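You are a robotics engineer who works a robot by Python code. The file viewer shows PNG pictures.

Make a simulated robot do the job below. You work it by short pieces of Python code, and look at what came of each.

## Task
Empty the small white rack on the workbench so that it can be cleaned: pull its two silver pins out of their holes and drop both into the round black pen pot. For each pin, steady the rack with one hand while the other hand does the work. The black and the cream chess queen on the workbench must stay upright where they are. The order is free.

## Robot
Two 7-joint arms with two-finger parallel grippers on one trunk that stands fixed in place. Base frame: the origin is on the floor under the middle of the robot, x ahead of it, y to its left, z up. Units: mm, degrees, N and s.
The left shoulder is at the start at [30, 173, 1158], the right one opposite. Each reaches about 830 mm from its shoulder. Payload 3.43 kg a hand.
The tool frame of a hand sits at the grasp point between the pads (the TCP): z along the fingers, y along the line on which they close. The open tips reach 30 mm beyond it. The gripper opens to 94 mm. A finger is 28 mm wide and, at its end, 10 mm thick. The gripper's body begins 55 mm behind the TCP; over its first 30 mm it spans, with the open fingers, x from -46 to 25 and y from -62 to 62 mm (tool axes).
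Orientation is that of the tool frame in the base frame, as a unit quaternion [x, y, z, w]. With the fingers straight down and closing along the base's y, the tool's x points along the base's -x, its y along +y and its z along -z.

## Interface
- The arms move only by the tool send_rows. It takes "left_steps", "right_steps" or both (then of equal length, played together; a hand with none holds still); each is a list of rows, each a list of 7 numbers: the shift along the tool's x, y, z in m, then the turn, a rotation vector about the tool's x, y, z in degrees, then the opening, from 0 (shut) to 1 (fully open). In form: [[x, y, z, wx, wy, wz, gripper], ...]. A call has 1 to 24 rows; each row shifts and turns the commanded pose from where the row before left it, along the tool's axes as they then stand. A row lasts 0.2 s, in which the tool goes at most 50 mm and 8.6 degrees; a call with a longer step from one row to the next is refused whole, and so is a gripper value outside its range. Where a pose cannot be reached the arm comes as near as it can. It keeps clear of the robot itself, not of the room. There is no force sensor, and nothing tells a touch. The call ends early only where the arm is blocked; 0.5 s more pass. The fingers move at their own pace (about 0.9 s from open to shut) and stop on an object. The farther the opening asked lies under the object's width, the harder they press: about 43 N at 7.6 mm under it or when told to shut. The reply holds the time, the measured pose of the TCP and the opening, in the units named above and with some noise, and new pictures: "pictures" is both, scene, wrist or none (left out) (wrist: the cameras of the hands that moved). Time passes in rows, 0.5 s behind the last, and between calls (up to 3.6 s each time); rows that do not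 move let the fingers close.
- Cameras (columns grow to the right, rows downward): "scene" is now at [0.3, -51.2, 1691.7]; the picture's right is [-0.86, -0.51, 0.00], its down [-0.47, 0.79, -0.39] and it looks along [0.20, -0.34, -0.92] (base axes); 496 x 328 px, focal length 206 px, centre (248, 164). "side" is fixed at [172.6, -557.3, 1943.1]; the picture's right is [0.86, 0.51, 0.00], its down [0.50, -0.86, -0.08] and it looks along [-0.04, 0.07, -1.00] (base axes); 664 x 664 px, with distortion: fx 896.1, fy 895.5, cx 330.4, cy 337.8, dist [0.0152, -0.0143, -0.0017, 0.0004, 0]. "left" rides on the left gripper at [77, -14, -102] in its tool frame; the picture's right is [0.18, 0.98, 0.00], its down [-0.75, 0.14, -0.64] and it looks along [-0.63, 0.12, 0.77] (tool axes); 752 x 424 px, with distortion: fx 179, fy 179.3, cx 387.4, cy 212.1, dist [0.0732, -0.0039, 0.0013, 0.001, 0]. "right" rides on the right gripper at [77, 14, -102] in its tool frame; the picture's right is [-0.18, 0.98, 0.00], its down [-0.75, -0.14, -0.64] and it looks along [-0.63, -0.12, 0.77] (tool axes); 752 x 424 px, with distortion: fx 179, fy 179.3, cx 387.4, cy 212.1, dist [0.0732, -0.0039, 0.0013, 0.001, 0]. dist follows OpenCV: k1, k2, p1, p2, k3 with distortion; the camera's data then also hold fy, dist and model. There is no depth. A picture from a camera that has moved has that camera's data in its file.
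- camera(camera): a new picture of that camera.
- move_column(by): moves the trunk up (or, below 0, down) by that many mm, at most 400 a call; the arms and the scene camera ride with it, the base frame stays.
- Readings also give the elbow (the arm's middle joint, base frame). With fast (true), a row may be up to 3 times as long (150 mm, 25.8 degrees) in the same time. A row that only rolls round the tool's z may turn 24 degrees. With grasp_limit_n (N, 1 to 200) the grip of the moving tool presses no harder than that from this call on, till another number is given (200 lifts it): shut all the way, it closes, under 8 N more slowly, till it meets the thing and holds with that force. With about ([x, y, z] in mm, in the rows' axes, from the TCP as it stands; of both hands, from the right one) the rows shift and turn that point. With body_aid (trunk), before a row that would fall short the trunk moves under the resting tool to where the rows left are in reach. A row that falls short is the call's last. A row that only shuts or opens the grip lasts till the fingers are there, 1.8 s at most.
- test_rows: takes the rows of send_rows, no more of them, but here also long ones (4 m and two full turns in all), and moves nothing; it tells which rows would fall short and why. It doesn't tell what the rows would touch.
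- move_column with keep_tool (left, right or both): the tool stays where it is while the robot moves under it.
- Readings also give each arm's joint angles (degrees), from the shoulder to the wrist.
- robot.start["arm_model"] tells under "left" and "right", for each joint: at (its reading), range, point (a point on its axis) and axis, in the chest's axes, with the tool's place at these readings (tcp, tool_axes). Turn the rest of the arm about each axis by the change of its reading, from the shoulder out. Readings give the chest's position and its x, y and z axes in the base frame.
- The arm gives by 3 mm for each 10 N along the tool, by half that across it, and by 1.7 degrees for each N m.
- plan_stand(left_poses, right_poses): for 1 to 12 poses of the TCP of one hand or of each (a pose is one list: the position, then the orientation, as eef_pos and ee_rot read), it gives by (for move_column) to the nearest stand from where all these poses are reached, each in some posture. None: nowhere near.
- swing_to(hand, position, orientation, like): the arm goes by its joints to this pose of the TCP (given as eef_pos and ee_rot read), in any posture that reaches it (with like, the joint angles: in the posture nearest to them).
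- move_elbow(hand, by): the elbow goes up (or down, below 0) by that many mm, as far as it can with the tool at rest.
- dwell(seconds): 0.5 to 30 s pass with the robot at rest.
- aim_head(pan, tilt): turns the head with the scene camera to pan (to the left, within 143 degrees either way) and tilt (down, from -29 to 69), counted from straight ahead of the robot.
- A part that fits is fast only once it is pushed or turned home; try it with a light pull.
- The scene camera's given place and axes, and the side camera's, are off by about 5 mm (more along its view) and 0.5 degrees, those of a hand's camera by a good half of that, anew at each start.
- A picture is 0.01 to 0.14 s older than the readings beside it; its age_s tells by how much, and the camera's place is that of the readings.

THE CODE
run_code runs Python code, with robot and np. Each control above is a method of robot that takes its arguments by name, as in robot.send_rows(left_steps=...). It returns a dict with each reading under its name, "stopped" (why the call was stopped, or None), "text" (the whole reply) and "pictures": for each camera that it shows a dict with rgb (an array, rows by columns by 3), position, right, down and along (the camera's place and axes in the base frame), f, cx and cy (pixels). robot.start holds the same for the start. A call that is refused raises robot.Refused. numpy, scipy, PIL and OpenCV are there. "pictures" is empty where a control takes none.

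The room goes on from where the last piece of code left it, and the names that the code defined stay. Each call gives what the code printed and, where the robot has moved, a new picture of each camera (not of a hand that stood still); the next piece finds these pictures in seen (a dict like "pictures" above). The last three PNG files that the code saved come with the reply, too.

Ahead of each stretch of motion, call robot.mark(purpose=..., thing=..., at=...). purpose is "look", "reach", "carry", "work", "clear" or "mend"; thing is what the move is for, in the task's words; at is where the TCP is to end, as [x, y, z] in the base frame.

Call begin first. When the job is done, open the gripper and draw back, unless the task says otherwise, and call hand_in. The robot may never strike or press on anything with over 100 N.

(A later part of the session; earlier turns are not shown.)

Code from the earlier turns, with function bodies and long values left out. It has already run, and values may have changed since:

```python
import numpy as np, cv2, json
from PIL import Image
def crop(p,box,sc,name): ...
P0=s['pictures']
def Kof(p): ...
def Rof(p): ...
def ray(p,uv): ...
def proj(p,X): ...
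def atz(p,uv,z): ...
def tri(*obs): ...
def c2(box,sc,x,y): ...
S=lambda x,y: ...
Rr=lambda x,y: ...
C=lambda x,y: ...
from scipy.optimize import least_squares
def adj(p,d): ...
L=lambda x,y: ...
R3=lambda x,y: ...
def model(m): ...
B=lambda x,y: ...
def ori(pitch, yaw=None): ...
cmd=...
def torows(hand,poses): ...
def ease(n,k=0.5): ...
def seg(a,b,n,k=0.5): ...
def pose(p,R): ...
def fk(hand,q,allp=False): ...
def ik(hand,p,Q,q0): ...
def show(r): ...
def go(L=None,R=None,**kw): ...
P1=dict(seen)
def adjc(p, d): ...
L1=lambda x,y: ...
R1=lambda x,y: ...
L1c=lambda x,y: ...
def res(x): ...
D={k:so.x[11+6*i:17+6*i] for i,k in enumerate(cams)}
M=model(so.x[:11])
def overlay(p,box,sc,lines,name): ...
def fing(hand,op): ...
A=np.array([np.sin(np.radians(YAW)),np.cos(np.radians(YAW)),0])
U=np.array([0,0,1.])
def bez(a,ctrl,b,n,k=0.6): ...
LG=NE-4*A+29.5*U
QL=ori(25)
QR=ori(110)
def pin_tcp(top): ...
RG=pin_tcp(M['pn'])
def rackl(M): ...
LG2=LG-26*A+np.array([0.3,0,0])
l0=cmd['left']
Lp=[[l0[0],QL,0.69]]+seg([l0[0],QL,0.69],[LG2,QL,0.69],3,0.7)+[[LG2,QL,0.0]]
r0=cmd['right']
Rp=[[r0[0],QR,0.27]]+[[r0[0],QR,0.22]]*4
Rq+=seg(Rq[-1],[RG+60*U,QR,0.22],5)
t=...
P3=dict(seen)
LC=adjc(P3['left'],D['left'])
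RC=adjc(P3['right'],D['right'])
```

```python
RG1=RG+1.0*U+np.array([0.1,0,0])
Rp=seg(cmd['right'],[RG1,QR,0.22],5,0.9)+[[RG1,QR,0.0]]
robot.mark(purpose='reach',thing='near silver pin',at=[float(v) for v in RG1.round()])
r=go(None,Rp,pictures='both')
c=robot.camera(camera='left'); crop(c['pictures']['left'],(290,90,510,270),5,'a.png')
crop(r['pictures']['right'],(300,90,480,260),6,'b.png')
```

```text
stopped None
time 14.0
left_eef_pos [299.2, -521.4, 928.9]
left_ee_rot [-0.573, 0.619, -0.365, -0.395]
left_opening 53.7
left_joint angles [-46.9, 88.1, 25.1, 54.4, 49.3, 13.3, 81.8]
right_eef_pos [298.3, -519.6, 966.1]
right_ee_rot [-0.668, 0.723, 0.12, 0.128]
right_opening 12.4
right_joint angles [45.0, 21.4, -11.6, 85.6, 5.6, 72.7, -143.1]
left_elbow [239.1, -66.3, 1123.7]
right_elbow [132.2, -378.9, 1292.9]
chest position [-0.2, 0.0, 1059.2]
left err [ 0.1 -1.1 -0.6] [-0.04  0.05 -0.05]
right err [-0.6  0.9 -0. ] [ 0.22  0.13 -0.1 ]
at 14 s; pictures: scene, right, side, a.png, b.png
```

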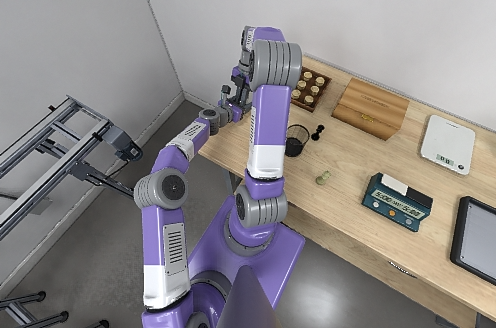

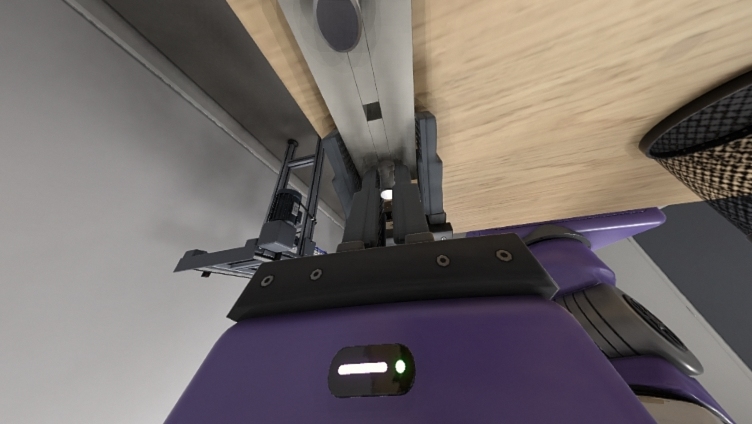

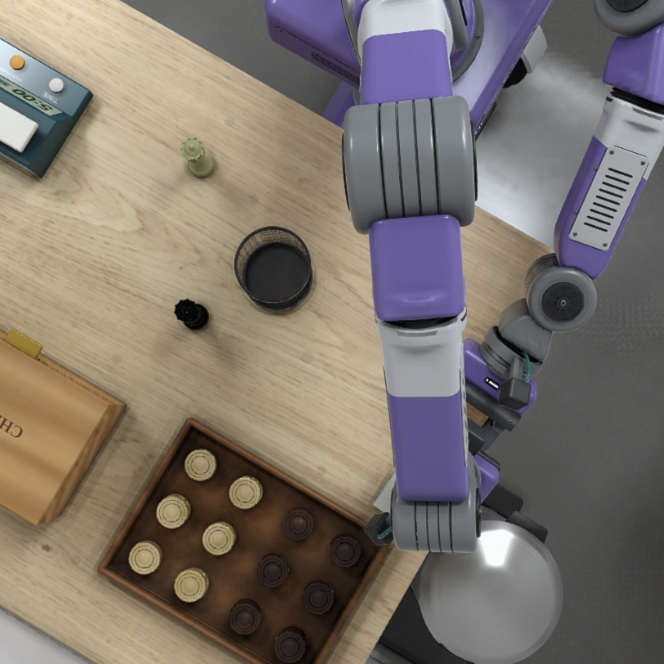

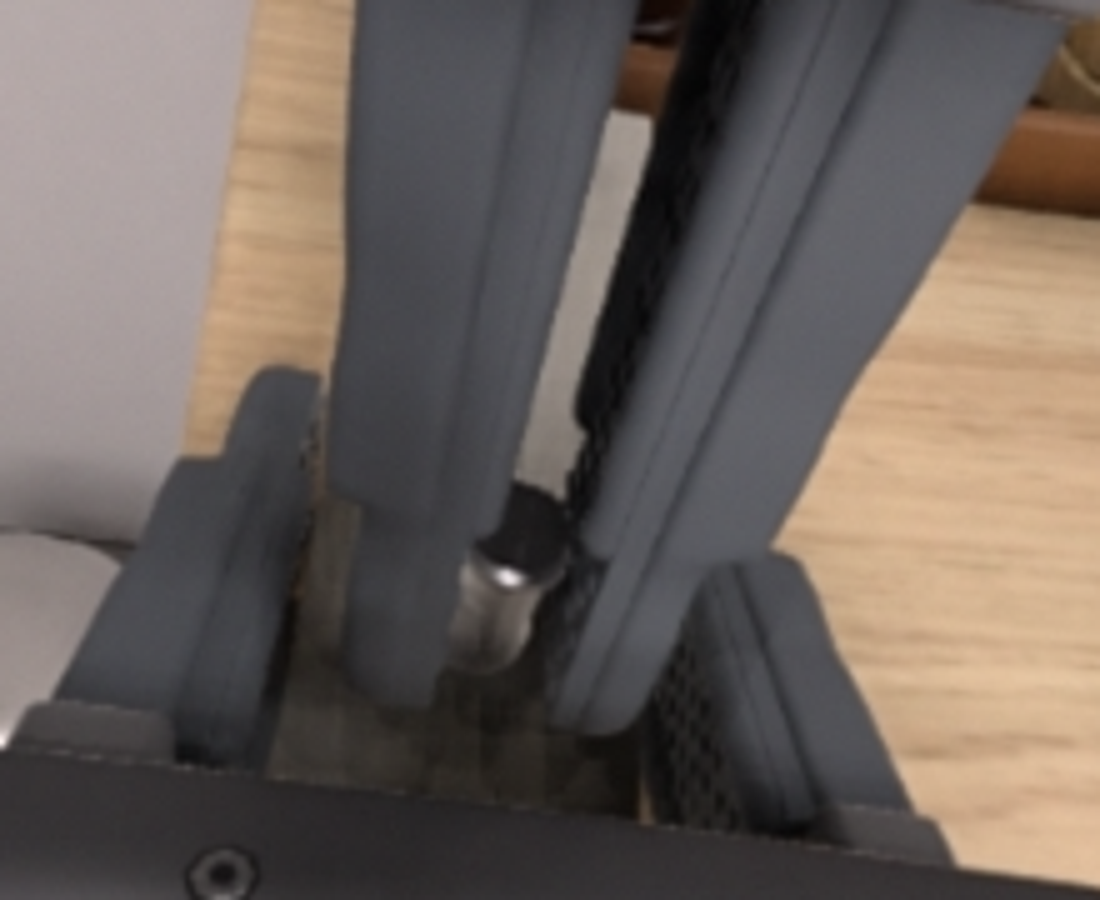

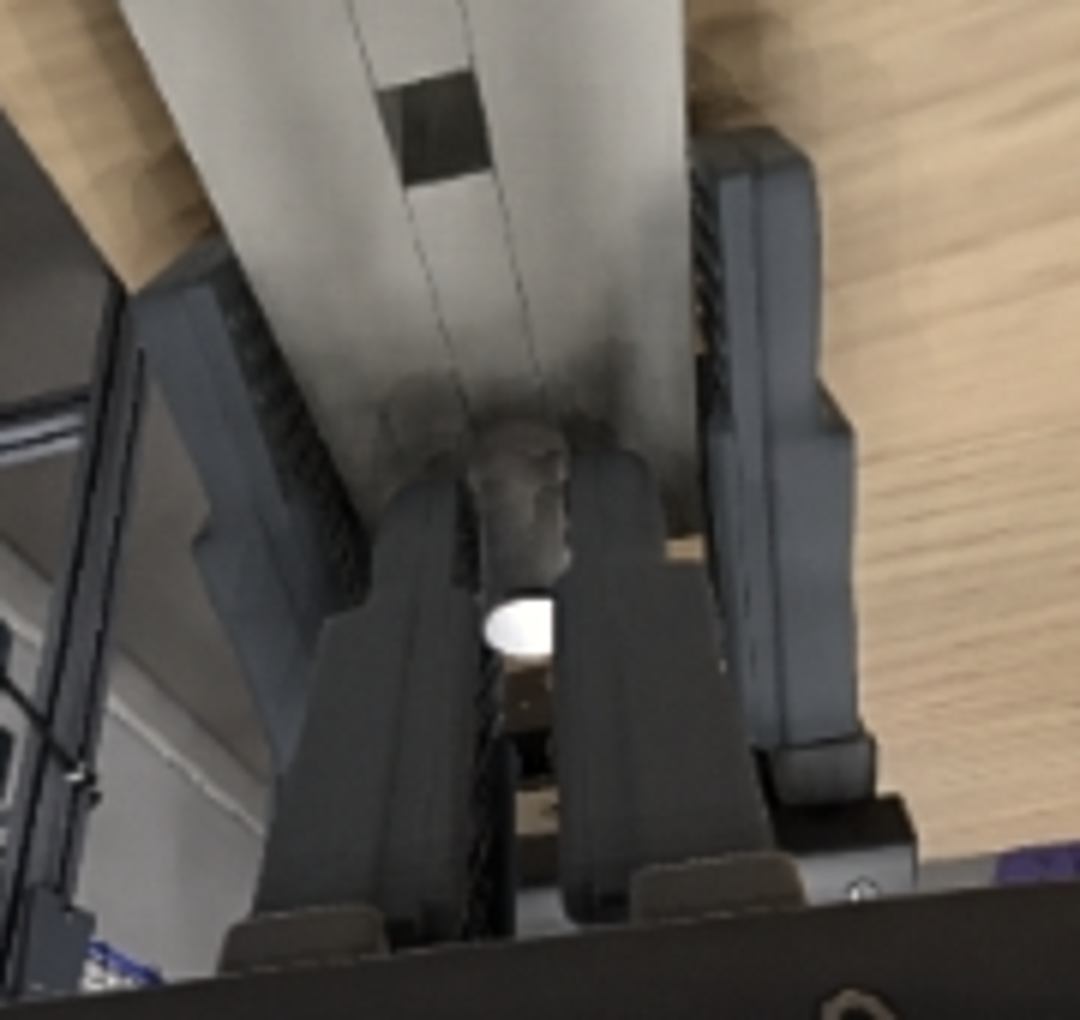

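```python
Rp=[[RG1+h*U,QR,0.0] for h in (3,7,12,18,25,33,42,50)]
robot.mark(purpose='work',thing='near silver pin',at=[float(v) for v in Rp[-1][0].round()])
r=go(None,Rp,pictures='both')
c=robot.camera(camera='left'); P4={'left':c['pictures']['left'],'right':r['pictures']['right']}
crop(P4['left'],(290,60,510,270),5,'a.png')
crop(P4['right'],(300,70,480,260),6,'b.png')
```

```text
stopped None
time 16.0
left_eef_pos [299.2, -521.2, 928.8]
left_ee_rot [-0.574, 0.619, -0.364, -0.394]
left_opening 53.7
left_joint angles [-47.0, 88.1, 25.0, 54.5, 49.3, 13.3, 81.9]
right_eef_pos [300.2, -520.8, 1017.5]
right_ee_rot [-0.668, 0.723, 0.12, 0.128]
right_opening 12.4
right_joint angles [43.8, 18.0, -11.3, 81.4, 4.6, 80.1, -140.9]
left_elbow [240.0, -64.7, 1125.3]
right_elbow [122.5, -365.3, 1303.9]
chest position [-0.2, -0.1, 1059.2]
left err [ 0.1 -0.9 -0.7] [0.14 0.09 0.02]
right err [ 1.3 -0.3  1.4] [ 0.22  0.13 -0.1 ]
at 16 s; pictures: scene, right, side, a.png, b.png
```

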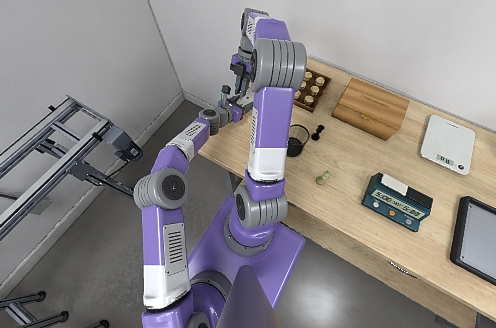

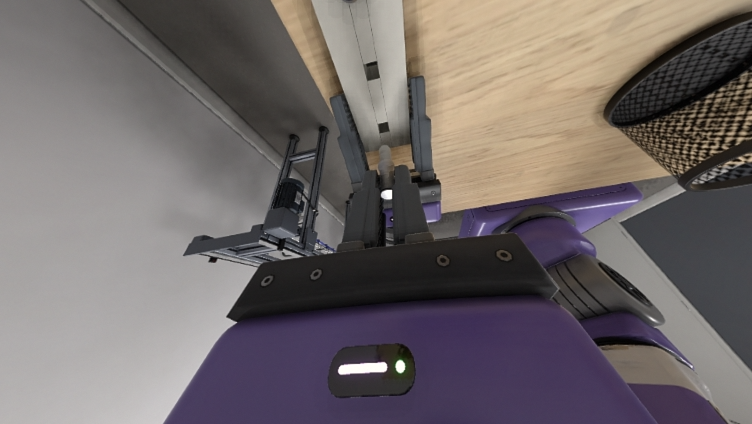

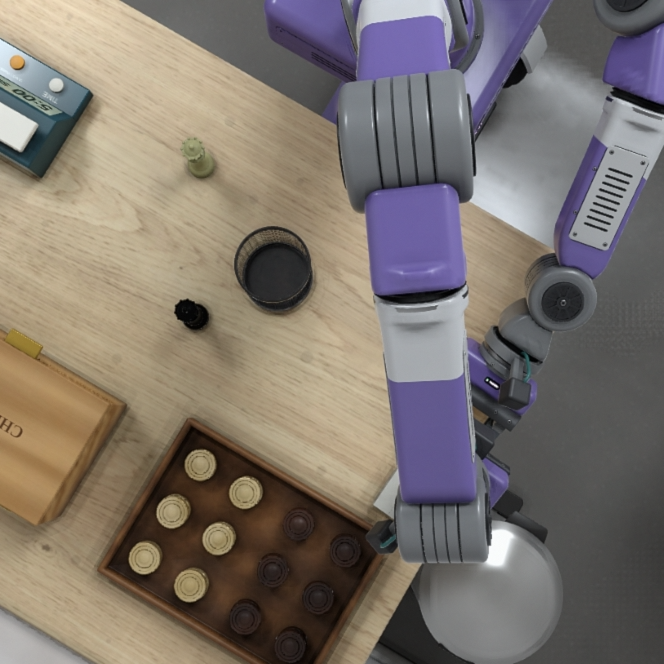

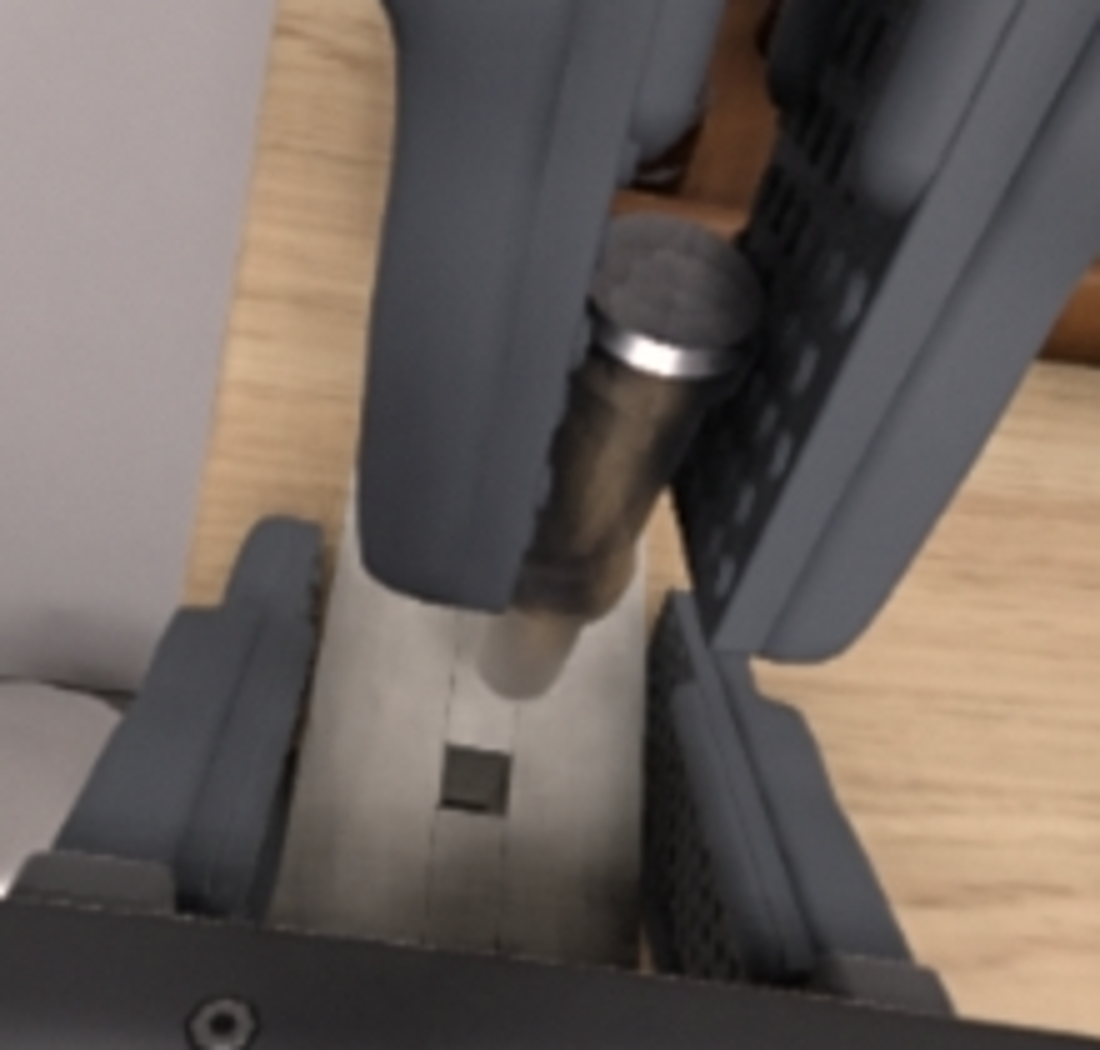

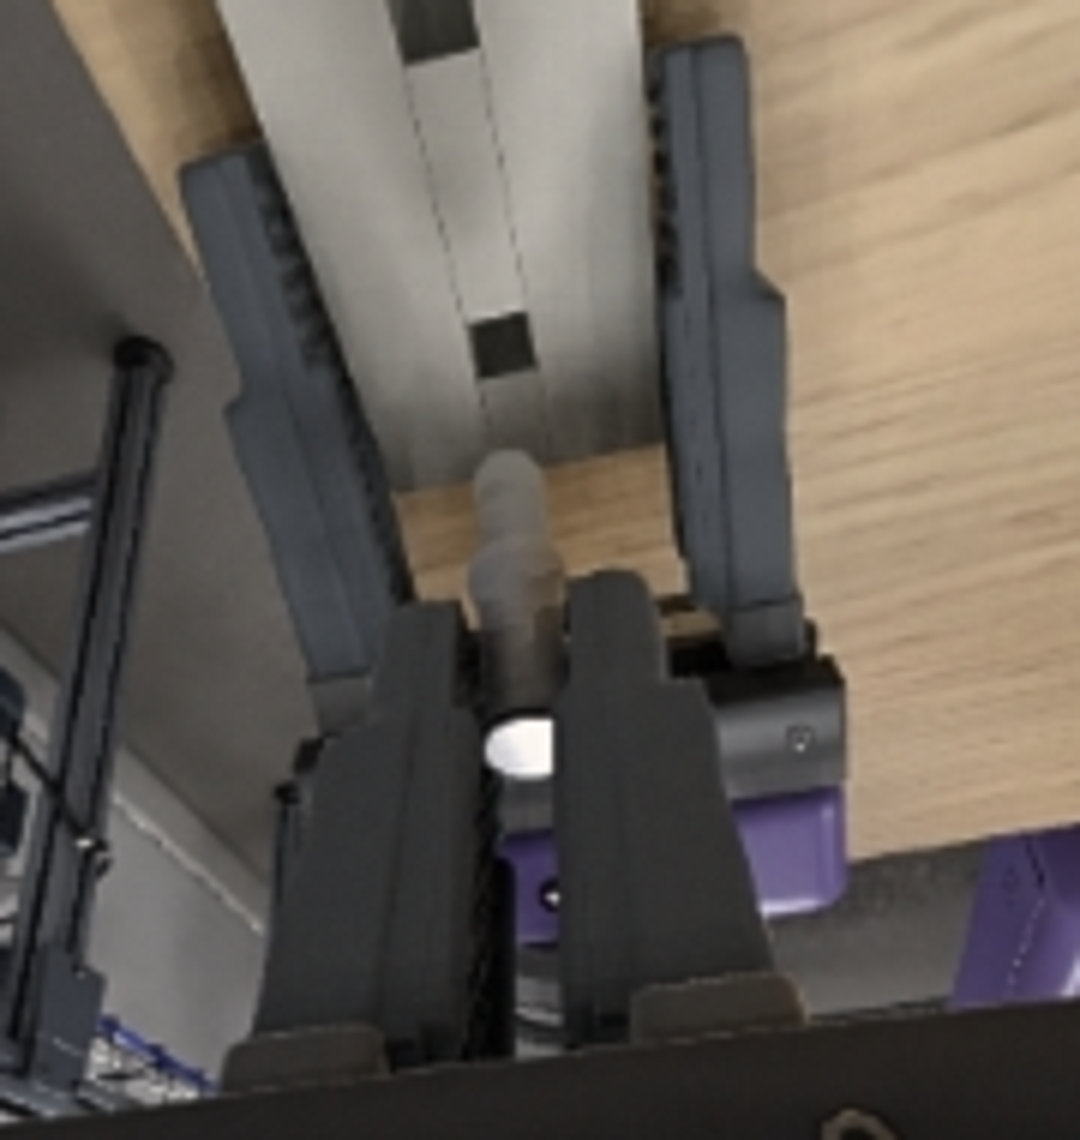

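```python
POT=np.array([37.5,-456.,995.])
DROP=POT-5.5*A+19*U
c0=cmd['right']
Rp=bez(c0,[c0[0]+[0,-5,75],[200,-520,1115],[DROP[0],DROP[1],1135],[DROP[0],DROP[1],1115]],[DROP,QR,0.0],15,0.9)
for p in Rp: print(p[0].round())
t=robot.test_rows(right_steps=torows('right',Rp)); print(t['text'])
q=np.array(r['right_joint angles']); 
for p,Q,g in Rp: q,e=ik('right',p,Q,q)
print(q.round(),fk('right',q,1)[2].round())
```

```text
[ 299. -521. 1023.]
[ 295. -522. 1037.]
[ 284. -521. 1056.]
[ 264. -519. 1074.]
[ 236. -515. 1088.]
[ 204. -508. 1099.]
[ 170. -500. 1107.]
[ 135. -491. 1111.]
[ 100. -481. 1111.]
[  68. -471. 1104.]
[  46. -464. 1083.]
[  39. -462. 1057.]
[  37. -462. 1036.]
[  37. -461. 1021.]
[  37. -461. 1014.]
every row is in reach
[  56.   -9.  -30.  116.   -3.   71. -170.] [[  30. -119.  910.]
 [  30. -173. 1058.]
 [  21. -194. 1152.]
 [   4. -278. 1364.]
 [  11. -374. 1332.]
 [  32. -531. 1207.]
 [  34. -508. 1141.]]
at 16 s; pictures: scene, side
```

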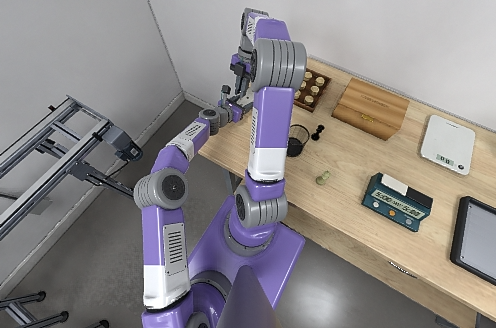

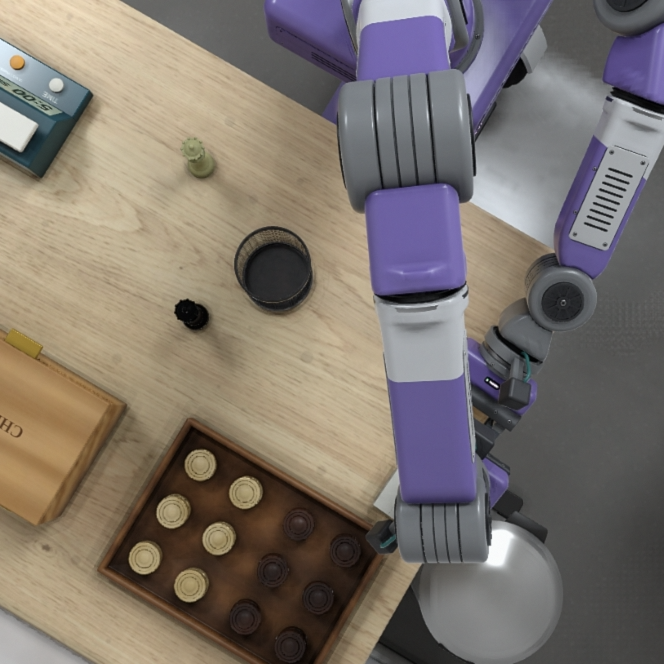

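```python
QD=ori(110,30); AD=np.array([np.sin(np.radians(30)),np.cos(np.radians(30)),0])
DROP=POT-5.5*AD+19*U
def carry(c0):
    Rp=bez(c0,[c0[0]+[0,0,65],[200,(c0[0][1]+DROP[1])/2-15,1100],[DROP[0],DROP[1],1120],[DROP[0],DROP[1],1110]],[DROP,QD,0.0],15,0.9)
    return Rp
Rp=carry(cmd['right'])
t=robot.test_rows(right_steps=torows('right',Rp)); print(t['text'],[p[0].round().tolist() for p in Rp])
if t['text']=='every row is in reach':
    robot.mark(purpose='carry',thing='near silver pin',at=[float(v) for v in DROP.round()])
    r=go(None,Rp,pictures='both')
    c=robot.camera(camera='left'); P5={'left':c['pictures']['left'],'right':r['pictures']['right']}
    Image.fromarray(P5['left']['rgb']).save('a.png')
    crop(P5['right'],(280,70,500,280),5,'b.png')
```

```text
every row is in reach [[298.0, -520.0, 1023.0], [294.0, -520.0, 1036.0], [282.0, -517.0, 1053.0], [261.0, -513.0, 1067.0], [234.0, -508.0, 1079.0], [202.0, -501.0, 1088.0], [169.0, -494.0, 1095.0], [135.0, -486.0, 1100.0], [101.0, -478.0, 1101.0], [69.0, -470.0, 1096.0], [45.0, -463.0, 1080.0], [36.0, -461.0, 1056.0], [35.0, -461.0, 1035.0], [35.0, -461.0, 1021.0], [35.0, -461.0, 1014.0]]
stopped None
time 19.4
left_eef_pos [299.3, -521.3, 928.9]
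left_ee_rot [-0.574, 0.619, -0.364, -0.394]
left_opening 53.7
left_joint angles [-47.0, 88.1, 25.0, 54.5, 49.3, 13.3, 81.9]
right_eef_pos [34.2, -461.8, 1014.3]
right_ee_rot [-0.493, 0.853, 0.089, 0.149]
right_opening 0.0
right_joint angles [55.3, -10.8, -35.4, 118.0, 3.7, 68.6, -153.4]
left_elbow [240.0, -64.7, 1125.3]
right_elbow [-5.7, -268.8, 1365.0]
chest position [-0.2, -0.2, 1059.2]
left err [ 0.2 -1.  -0.6] [0.14 0.09 0.02]
right err [-0.5 -1.   0.3] [0.12 0.25 0.1 ]
at 19 s; pictures: scene, right, side, a.png, b.png
```

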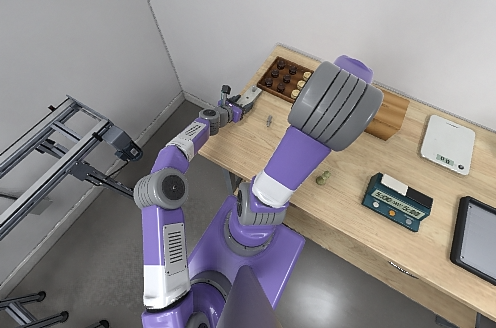

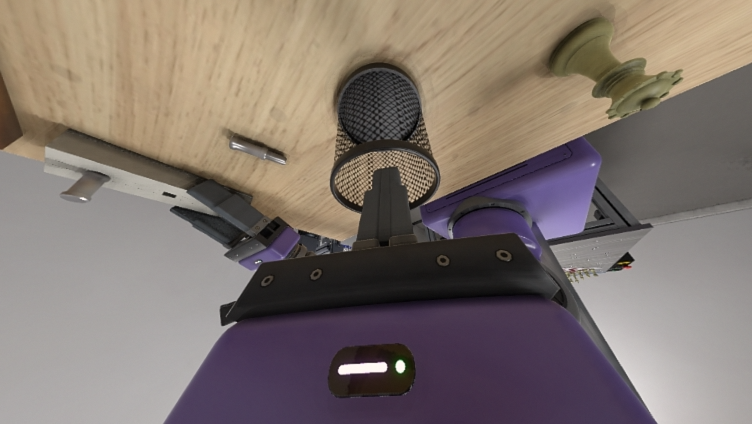

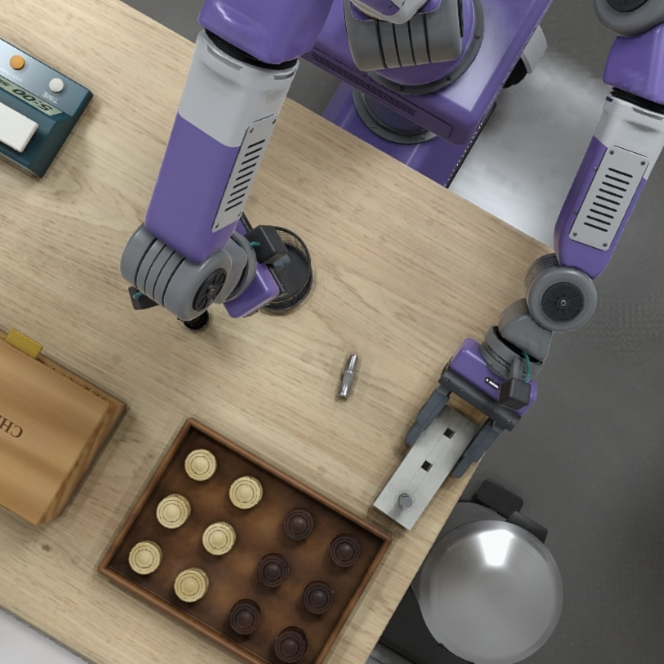

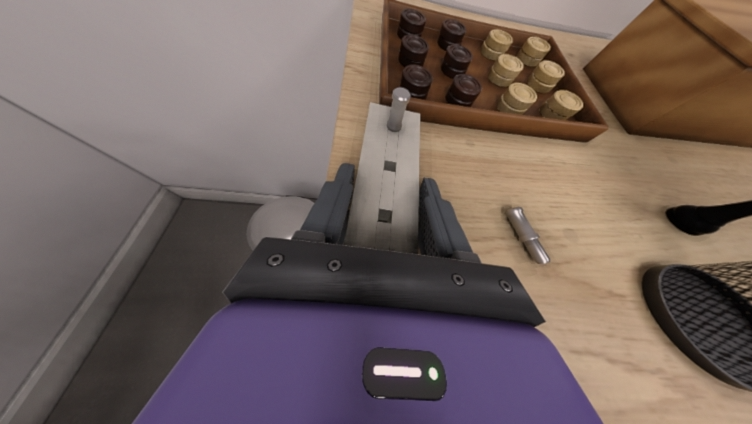

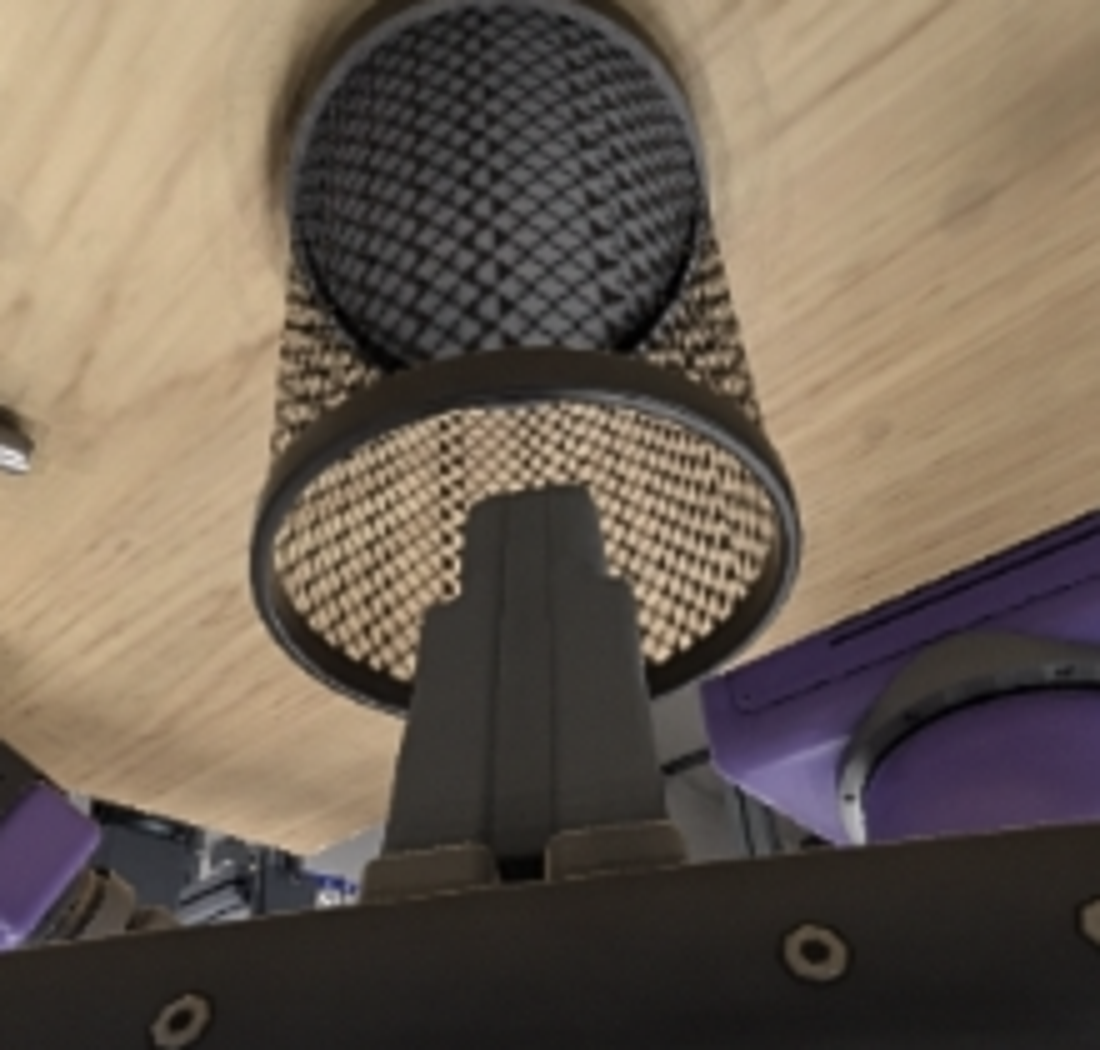

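```python
P5['side']=seen['side']
crop(P5['side'],(320,342,380,412),14,'a.png')
crop(P5['left'],(490,195,565,275),12,'b.png')
crop(P5['right'],(218,122,298,177),12,'c.png')
```

```text
at 19 s; pictures: a.png, b.png, c.png
```

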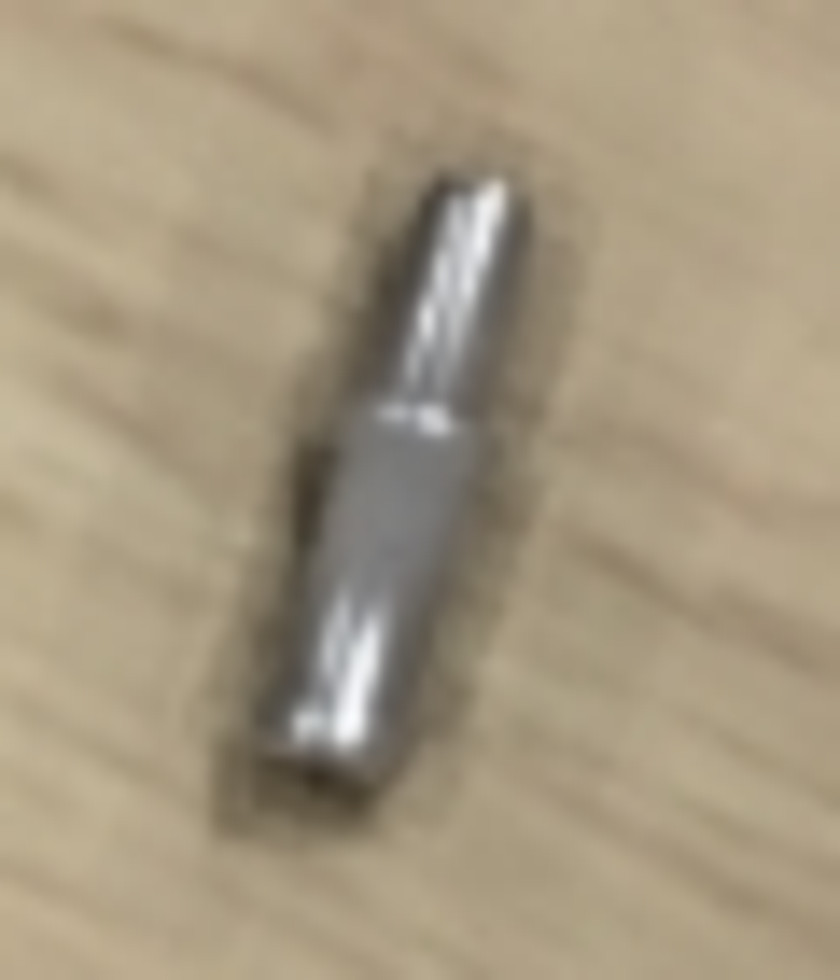

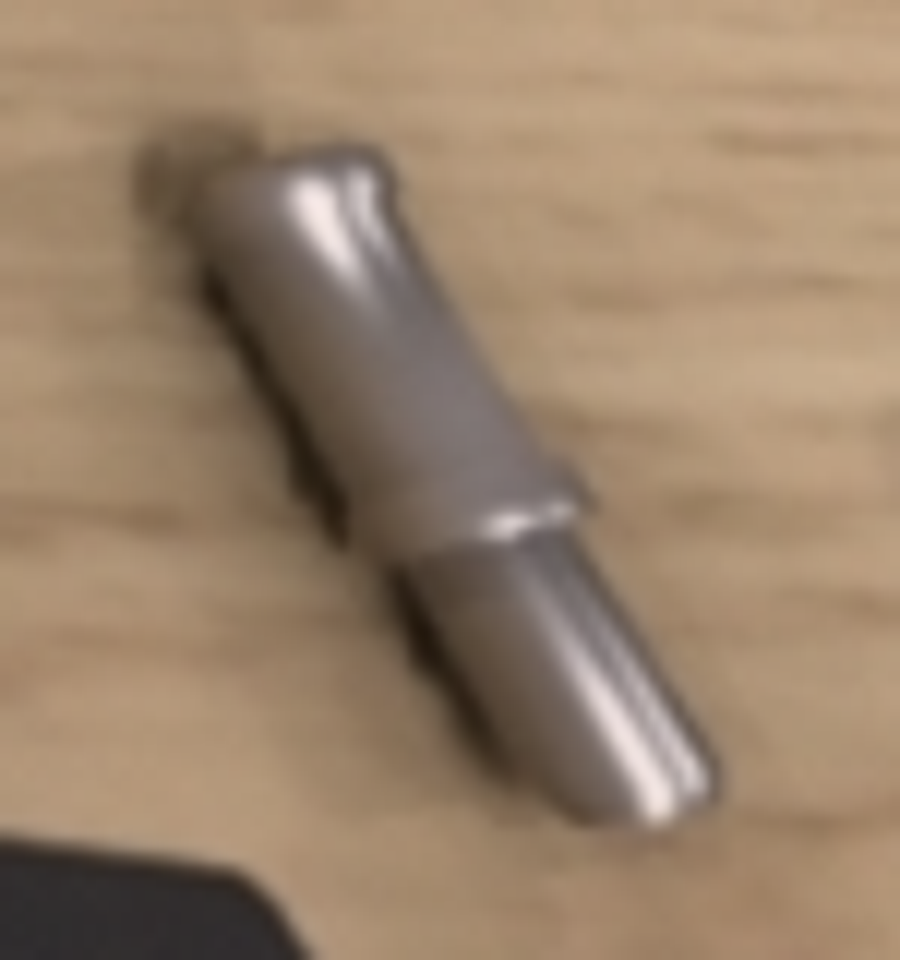

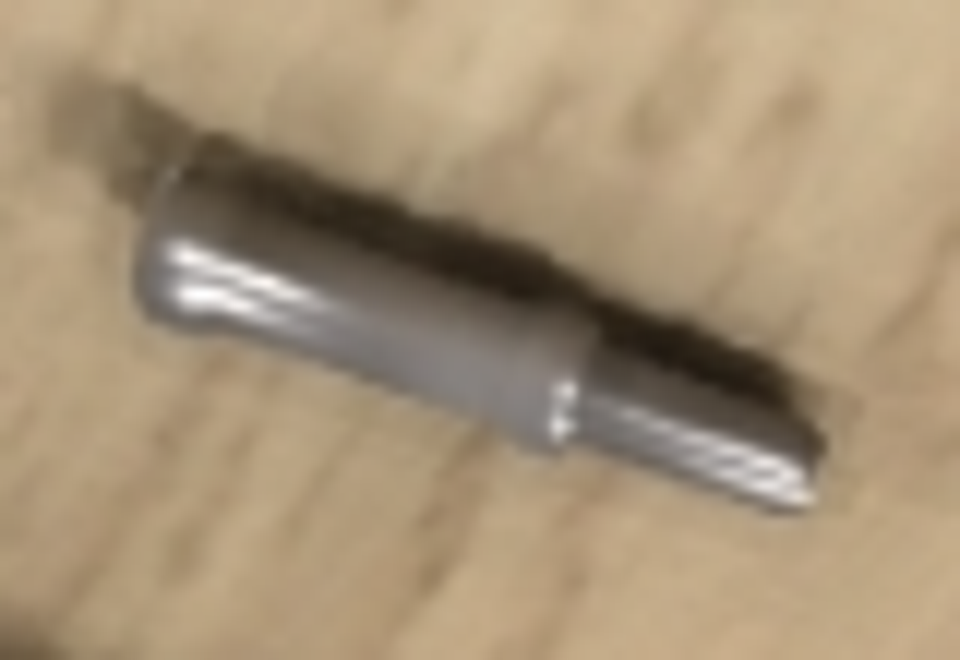

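```python
SC=adjc(P5['side'],D['side']); LC=adjc(P5['left'],D['left']); RC=adjc(P5['right'],D['right'])
s_=lambda x,y:(SC,c2((320,342),14,x,y)); l_=lambda x,y:(LC,c2((490,195),12,x,y)); r_=lambda x,y:(RC,c2((218,122),12,x,y))
H=tri(s_(322,762),l_(283,178),r_(165,232)); Cc=tri(s_(415,420),l_(472,525),r_(570,380)); T=tri(s_(483,185),l_(632,790),r_(795,465))
print(H,Cc,T)
for f,u in((s_,[(322,762),(415,420),(483,185)]),(l_,[(283,178),(472,525),(632,790)]),(r_,[(165,232),(570,380),(795,465)])):
    print([atz(*f(*x),907).round(1).tolist() for x in u])
d=T[0]-H[0]; print(np.linalg.norm(d),np.degrees(np.arctan2(d[0],d[1])))
```

```text
(array([ 174.6, -540.3,  905.7]), [0.7, 2.2, 2.5]) (array([ 167.8, -512.4,  905.3]), [1.6, 1.7, 2.7]) (array([ 163.3, -493.6,  905.6]), [2.5, 1.5, 3.3])
[[174.0, -540.1, 907.0], [166.5, -511.7, 907.0], [161.6, -491.9, 907.0]]
[[176.7, -537.1, 907.0], [170.9, -510.0, 907.0], [166.1, -491.9, 907.0]]
[[175.1, -542.5, 907.0], [168.0, -514.9, 907.0], [163.8, -496.8, 907.0]]
48.04778871082407 -13.602411934241461
at 19 s; pictures: none, as the robot has not moved
```

```python
PG=np.array([171.3,-525.5,931.5])
def topin(yaw):
    c0=cmd['right']; Q=ori(90,yaw)
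    P=bez(c0,[c0[0]+[0,-3,95],[100,-490,1090],[PG[0],PG[1],1075],[PG[0],PG[1],1020]],[PG,Q,0.38],14,0.95)
    for i,p in enumerate(P): p[2]=0.0 if i<3 else 0.38
    return P
for yaw in(-13.6,-9,-5):
    P=topin(yaw); t=robot.test_rows(right_steps=torows('right',P)); 
    q=np.array(r['right_joint angles'])
    for p,Q,g in P: q,e=ik('right',p,Q,q)
    print(yaw,t['text'],q.round(),e)
print([p[0].round().tolist() for p in P])
```

```text
-13.6 every row is in reach [  47.    5.  -20.  116.  -10.   41. -163.] 0.0002975755862135104
-9 every row is in reach [  47.    5.  -19.  116.  -10.   41. -158.] 0.00028826473820814754
-5 every row is in reach [  47.    5.  -19.  116.  -10.   41. -154.] 0.00028357404517925604
[[35.0, -461.0, 1019.0], [36.0, -462.0, 1032.0], [40.0, -464.0, 1050.0], [53.0, -470.0, 1069.0], [76.0, -481.0, 1080.0], [103.0, -493.0, 1078.0], [129.0, -506.0, 1066.0], [151.0, -516.0, 1046.0], [163.0, -522.0, 1019.0], [169.0, -524.0, 992.0], [171.0, -525.0, 968.0], [171.0, -525.0, 949.0], [171.0, -525.0, 937.0], [171.0, -526.0, 932.0]]
at 19 s; pictures: scene, side
```

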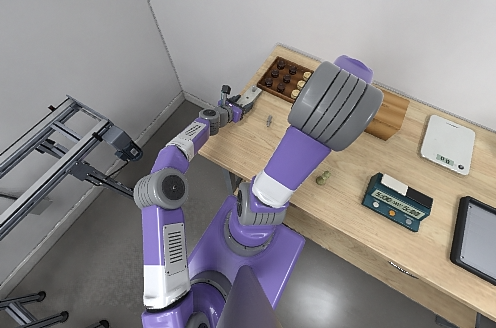

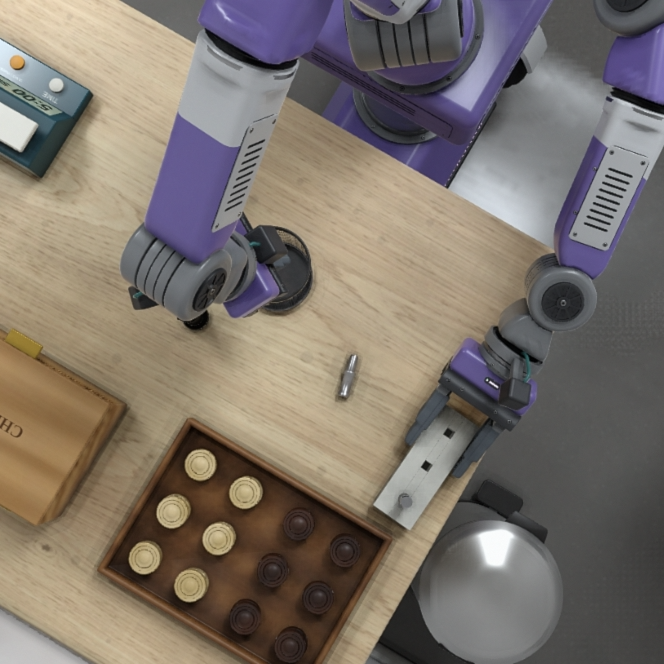

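```python
P=topin(-13.6); QP=ori(90,-13.6)
robot.mark(purpose='mend',thing='fallen silver pin',at=[float(v) for v in PG.round()])
r=go(None,P,pictures='both')
c=robot.camera(camera='left'); P6={'left':c['pictures']['left'],'right':r['pictures']['right']}
LC=adjc(P6['left'],D['left']); RC=adjc(P6['right'],D['right'])
pl=[(np.array([H[0],T[0]]),(0,0,255))]
overlay(LC,(460,130,640,290),6,pl+fing('right',r['right_opening']),'a.png')
overlay(RC,(310,130,470,270),7,pl+fing('right',r['right_opening']),'b.png')
```

```text
stopped None
time 22.6
left_eef_pos [299.2, -521.2, 928.8]
left_ee_rot [-0.574, 0.618, -0.364, -0.394]
left_opening 53.7
left_joint angles [-47.0, 88.1, 25.1, 54.5, 49.3, 13.3, 81.9]
right_eef_pos [171.1, -525.4, 930.7]
right_ee_rot [0.787, -0.617, 0.0, 0.002]
right_opening 36.3
right_joint angles [44.2, 5.3, -22.0, 116.7, -9.6, 40.4, -163.2]
left_elbow [240.0, -64.7, 1125.3]
right_elbow [66.6, -332.8, 1338.7]
chest position [-0.3, 0.0, 1059.2]
left err [ 0.1 -0.9 -0.7] [0.1  0.13 0.08]
right err [-0.2  0.1 -0.8] [-0.18  0.14  0.21]
at 23 s; pictures: scene, right, side, a.png, b.png
```

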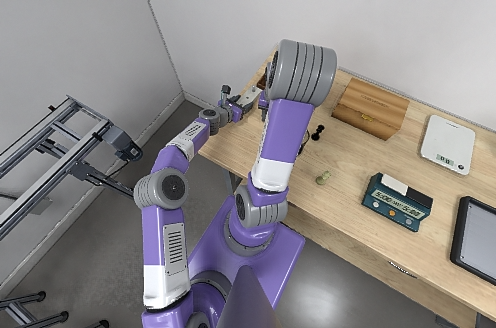

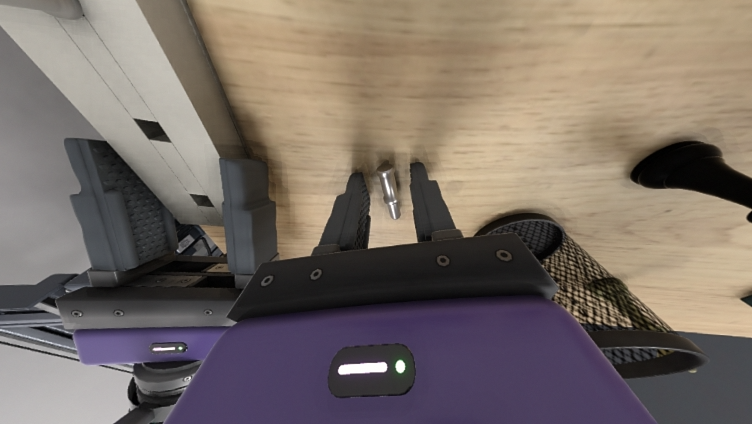

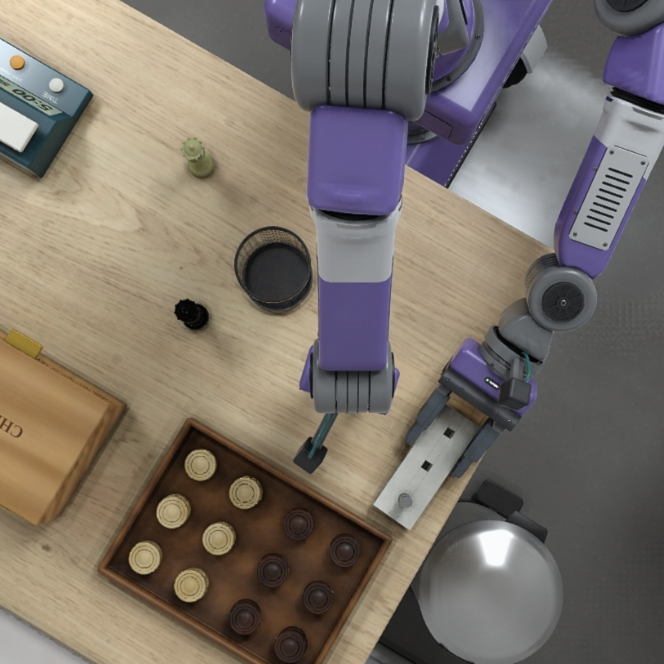

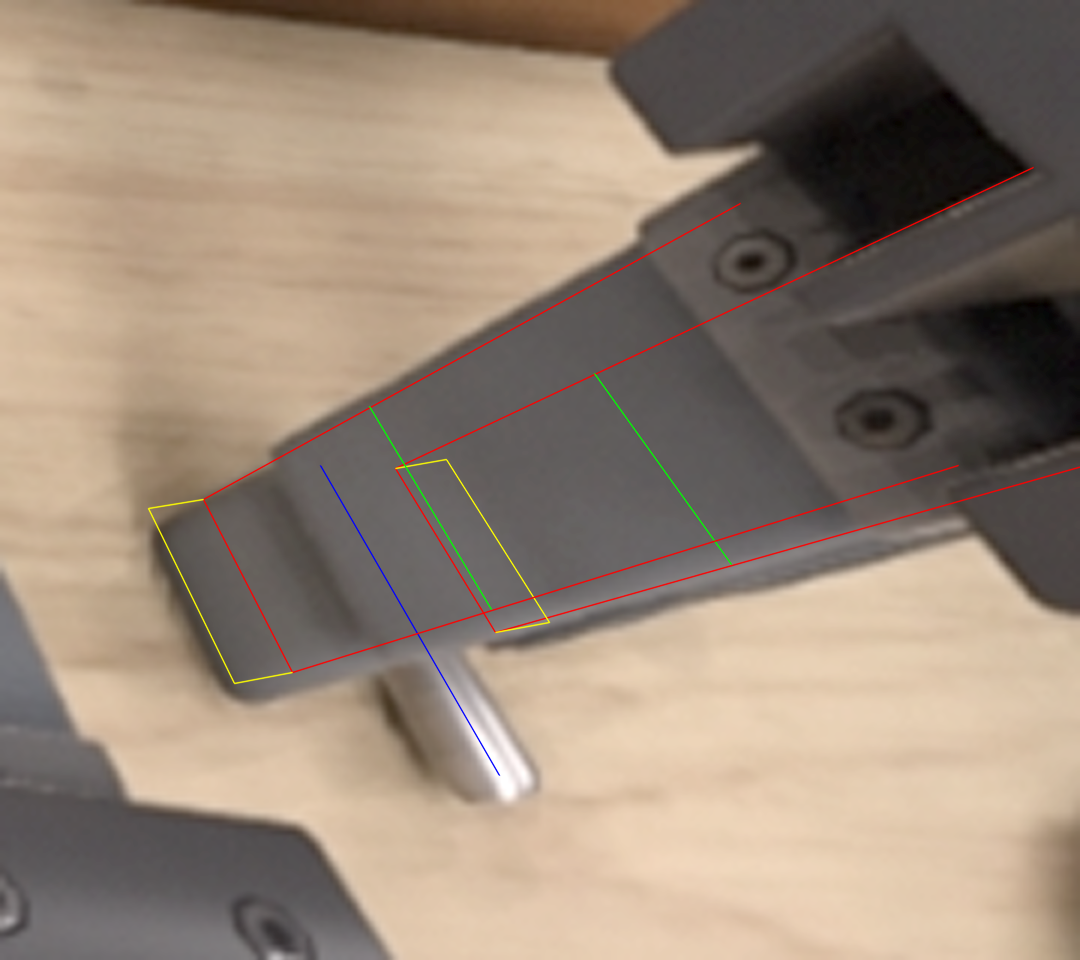

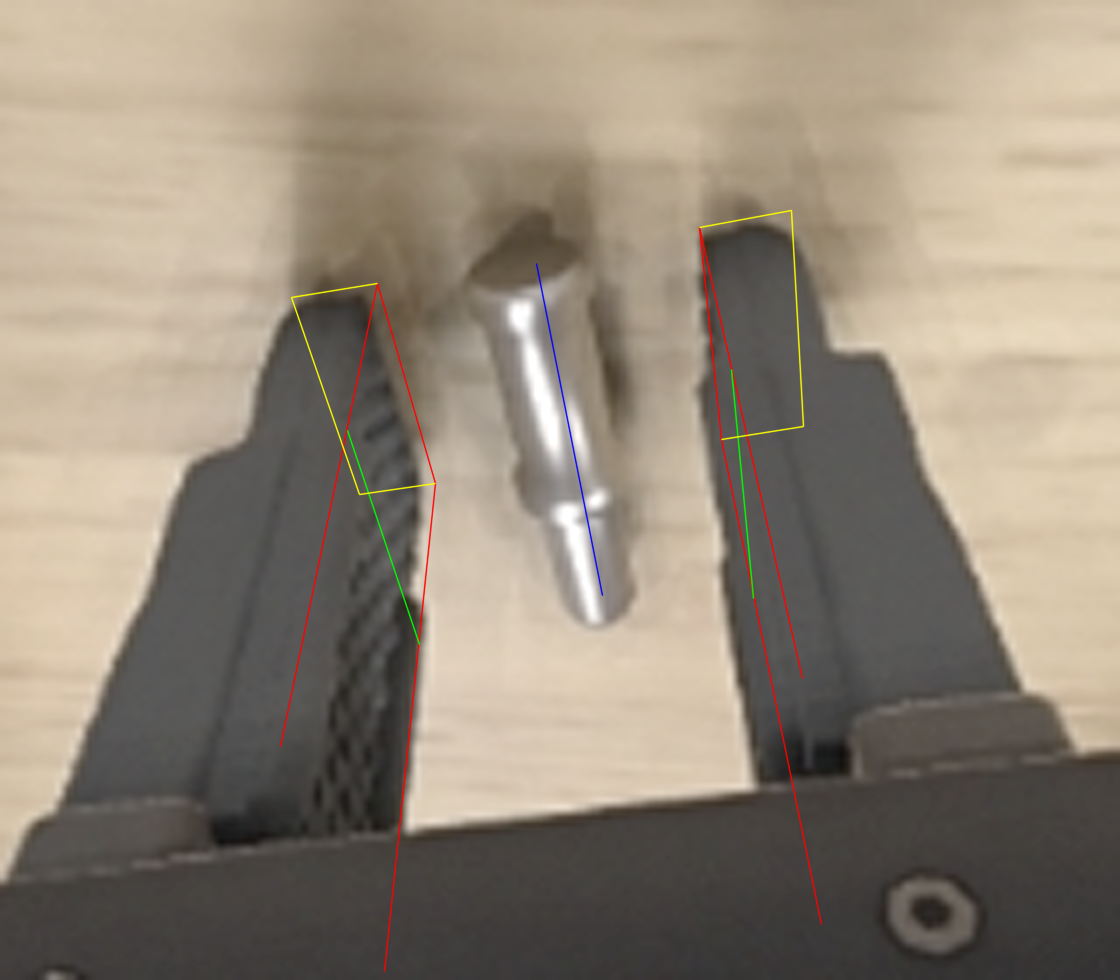

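```python
RC5=adjc(P5['right'],D['right']); SC0=adjc(P0['side'],D['side']); LC1=adjc(P1['left'],D['left'])
pts=[(RC5,c2((280,70),5,*u)) for u in [(262,570),(420,408),(540,390),(680,413),(792,535),(722,668),(345,685)]]
pts+=[(SC0,B(*u)) for u in [(343,618),(491,470),(640,618),(491,768)]]
pts+=[(LC1,L1c(*u)) for u in [(465,220),(545,150),(826,380),(720,452),(560,372)]]
def f(x): return [np.linalg.norm(atz(p,u,x[2])[:2]-x[:2])-x[3] for p,u in pts]
s=least_squares(f,[37,-456,995,40]); print(s.x.round(1),s.fun.round(1))
```

```text
[  39.5 -456.6  996.4   40.1] [ 2.2  1.  -0.  -0.8 -1.7 -0.   1.2  1.4  0.6 -1.9 -0.1 -1.9 -1.6 -0.4
  2.   0.3]
at 23 s; pictures: none, as the robot has not moved
```

```python
POT=np.array([38.5,-456.3,996.])
robot.mark(purpose='mend',thing='fallen silver pin',at=[float(v) for v in PG.round()])
r=go(None,[[PG,QP,0.0]],grasp_limit_n=20)
YD=12; QD2=ori(90,YD); AD2=np.array([np.sin(np.radians(YD)),np.cos(np.radians(YD)),0])
DROP2=POT-7.5*AD2+19*U
if 9<r['right_opening']<17:
    c0=cmd['right']
    P=bez(c0,[c0[0]+[0,0,90],[PG[0]-10,PG[1]+5,1075],[DROP2[0]+35,DROP2[1]-15,1085],[DROP2[0],DROP2[1],1075]],[DROP2,QD2,0.0],16,0.95)
    print([p[0].round().tolist() for p in P])
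    t=robot.test_rows(right_steps=torows('right',P)); print(t['text'])
    if t['text']=='every row is in reach':
        robot.mark(purpose='carry',thing='near silver pin',at=[float(v) for v in DROP2.round()])
        r=go(None,P,pictures='both')
        crop(r['pictures']['right'],(280,70,500,280),5,'b.png')
```

```text
stopped None
time 24.5
left_eef_pos [299.2, -521.3, 928.8]
left_ee_rot [-0.574, 0.618, -0.365, -0.394]
left_opening 53.7
left_joint angles [-46.9, 88.1, 25.1, 54.5, 49.3, 13.3, 81.8]
right_eef_pos [171.3, -525.4, 930.5]
right_ee_rot [0.787, -0.617, 0.0, 0.002]
right_opening 12.6
right_joint angles [44.2, 5.3, -22.0, 116.7, -9.6, 40.3, -163.2]
left_elbow [240.0, -64.7, 1125.3]
right_elbow [66.6, -332.8, 1338.7]
chest position [-0.2, -0.1, 1059.2]
left err [ 0.1 -1.  -0.7] [0.03 0.07 0.13]
right err [ 0.   0.1 -1. ] [-0.18  0.14  0.21]
[[171.0, -525.0, 935.0], [171.0, -525.0, 944.0], [171.0, -525.0, 958.0], [169.0, -525.0, 976.0], [166.0, -523.0, 996.0], [159.0, -520.0, 1018.0], [147.0, -514.0, 1038.0], [130.0, -506.0, 1054.0], [109.0, -496.0, 1064.0], [87.0, -486.0, 1068.0], [66.0, -477.0, 1065.0], [50.0, -469.0, 1056.0], [41.0, -465.0, 1041.0], [38.0, -464.0, 1028.0], [37.0, -464.0, 1019.0], [37.0, -464.0, 1015.0]]
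every row is in reach
stopped None
time 28.2
left_eef_pos [299.3, -521.3, 928.8]
left_ee_rot [-0.573, 0.619, -0.364, -0.395]
left_opening 53.7
left_joint angles [-47.0, 87.9, 25.0, 54.5, 49.3, 13.4, 82.0]
right_eef_pos [35.4, -462.9, 1014.1]
right_ee_rot [-0.631, 0.776, 0.001, 0.002]
right_opening 12.6
right_joint angles [53.4, -22.7, -25.6, 128.9, -16.7, 53.0, -149.1]
left_elbow [240.5, -63.9, 1122.4]
right_elbow [-39.4, -218.2, 1371.0]
chest position [0.5, -0.6, 1057.7]
left err [ 0.2 -1.  -0.7] [ 0.03  0.11 -0.09]
right err [-1.5  0.7 -0.9] [ 0.23 -0.11  0.23]
at 28 s; pictures: scene, right, side, b.png
```

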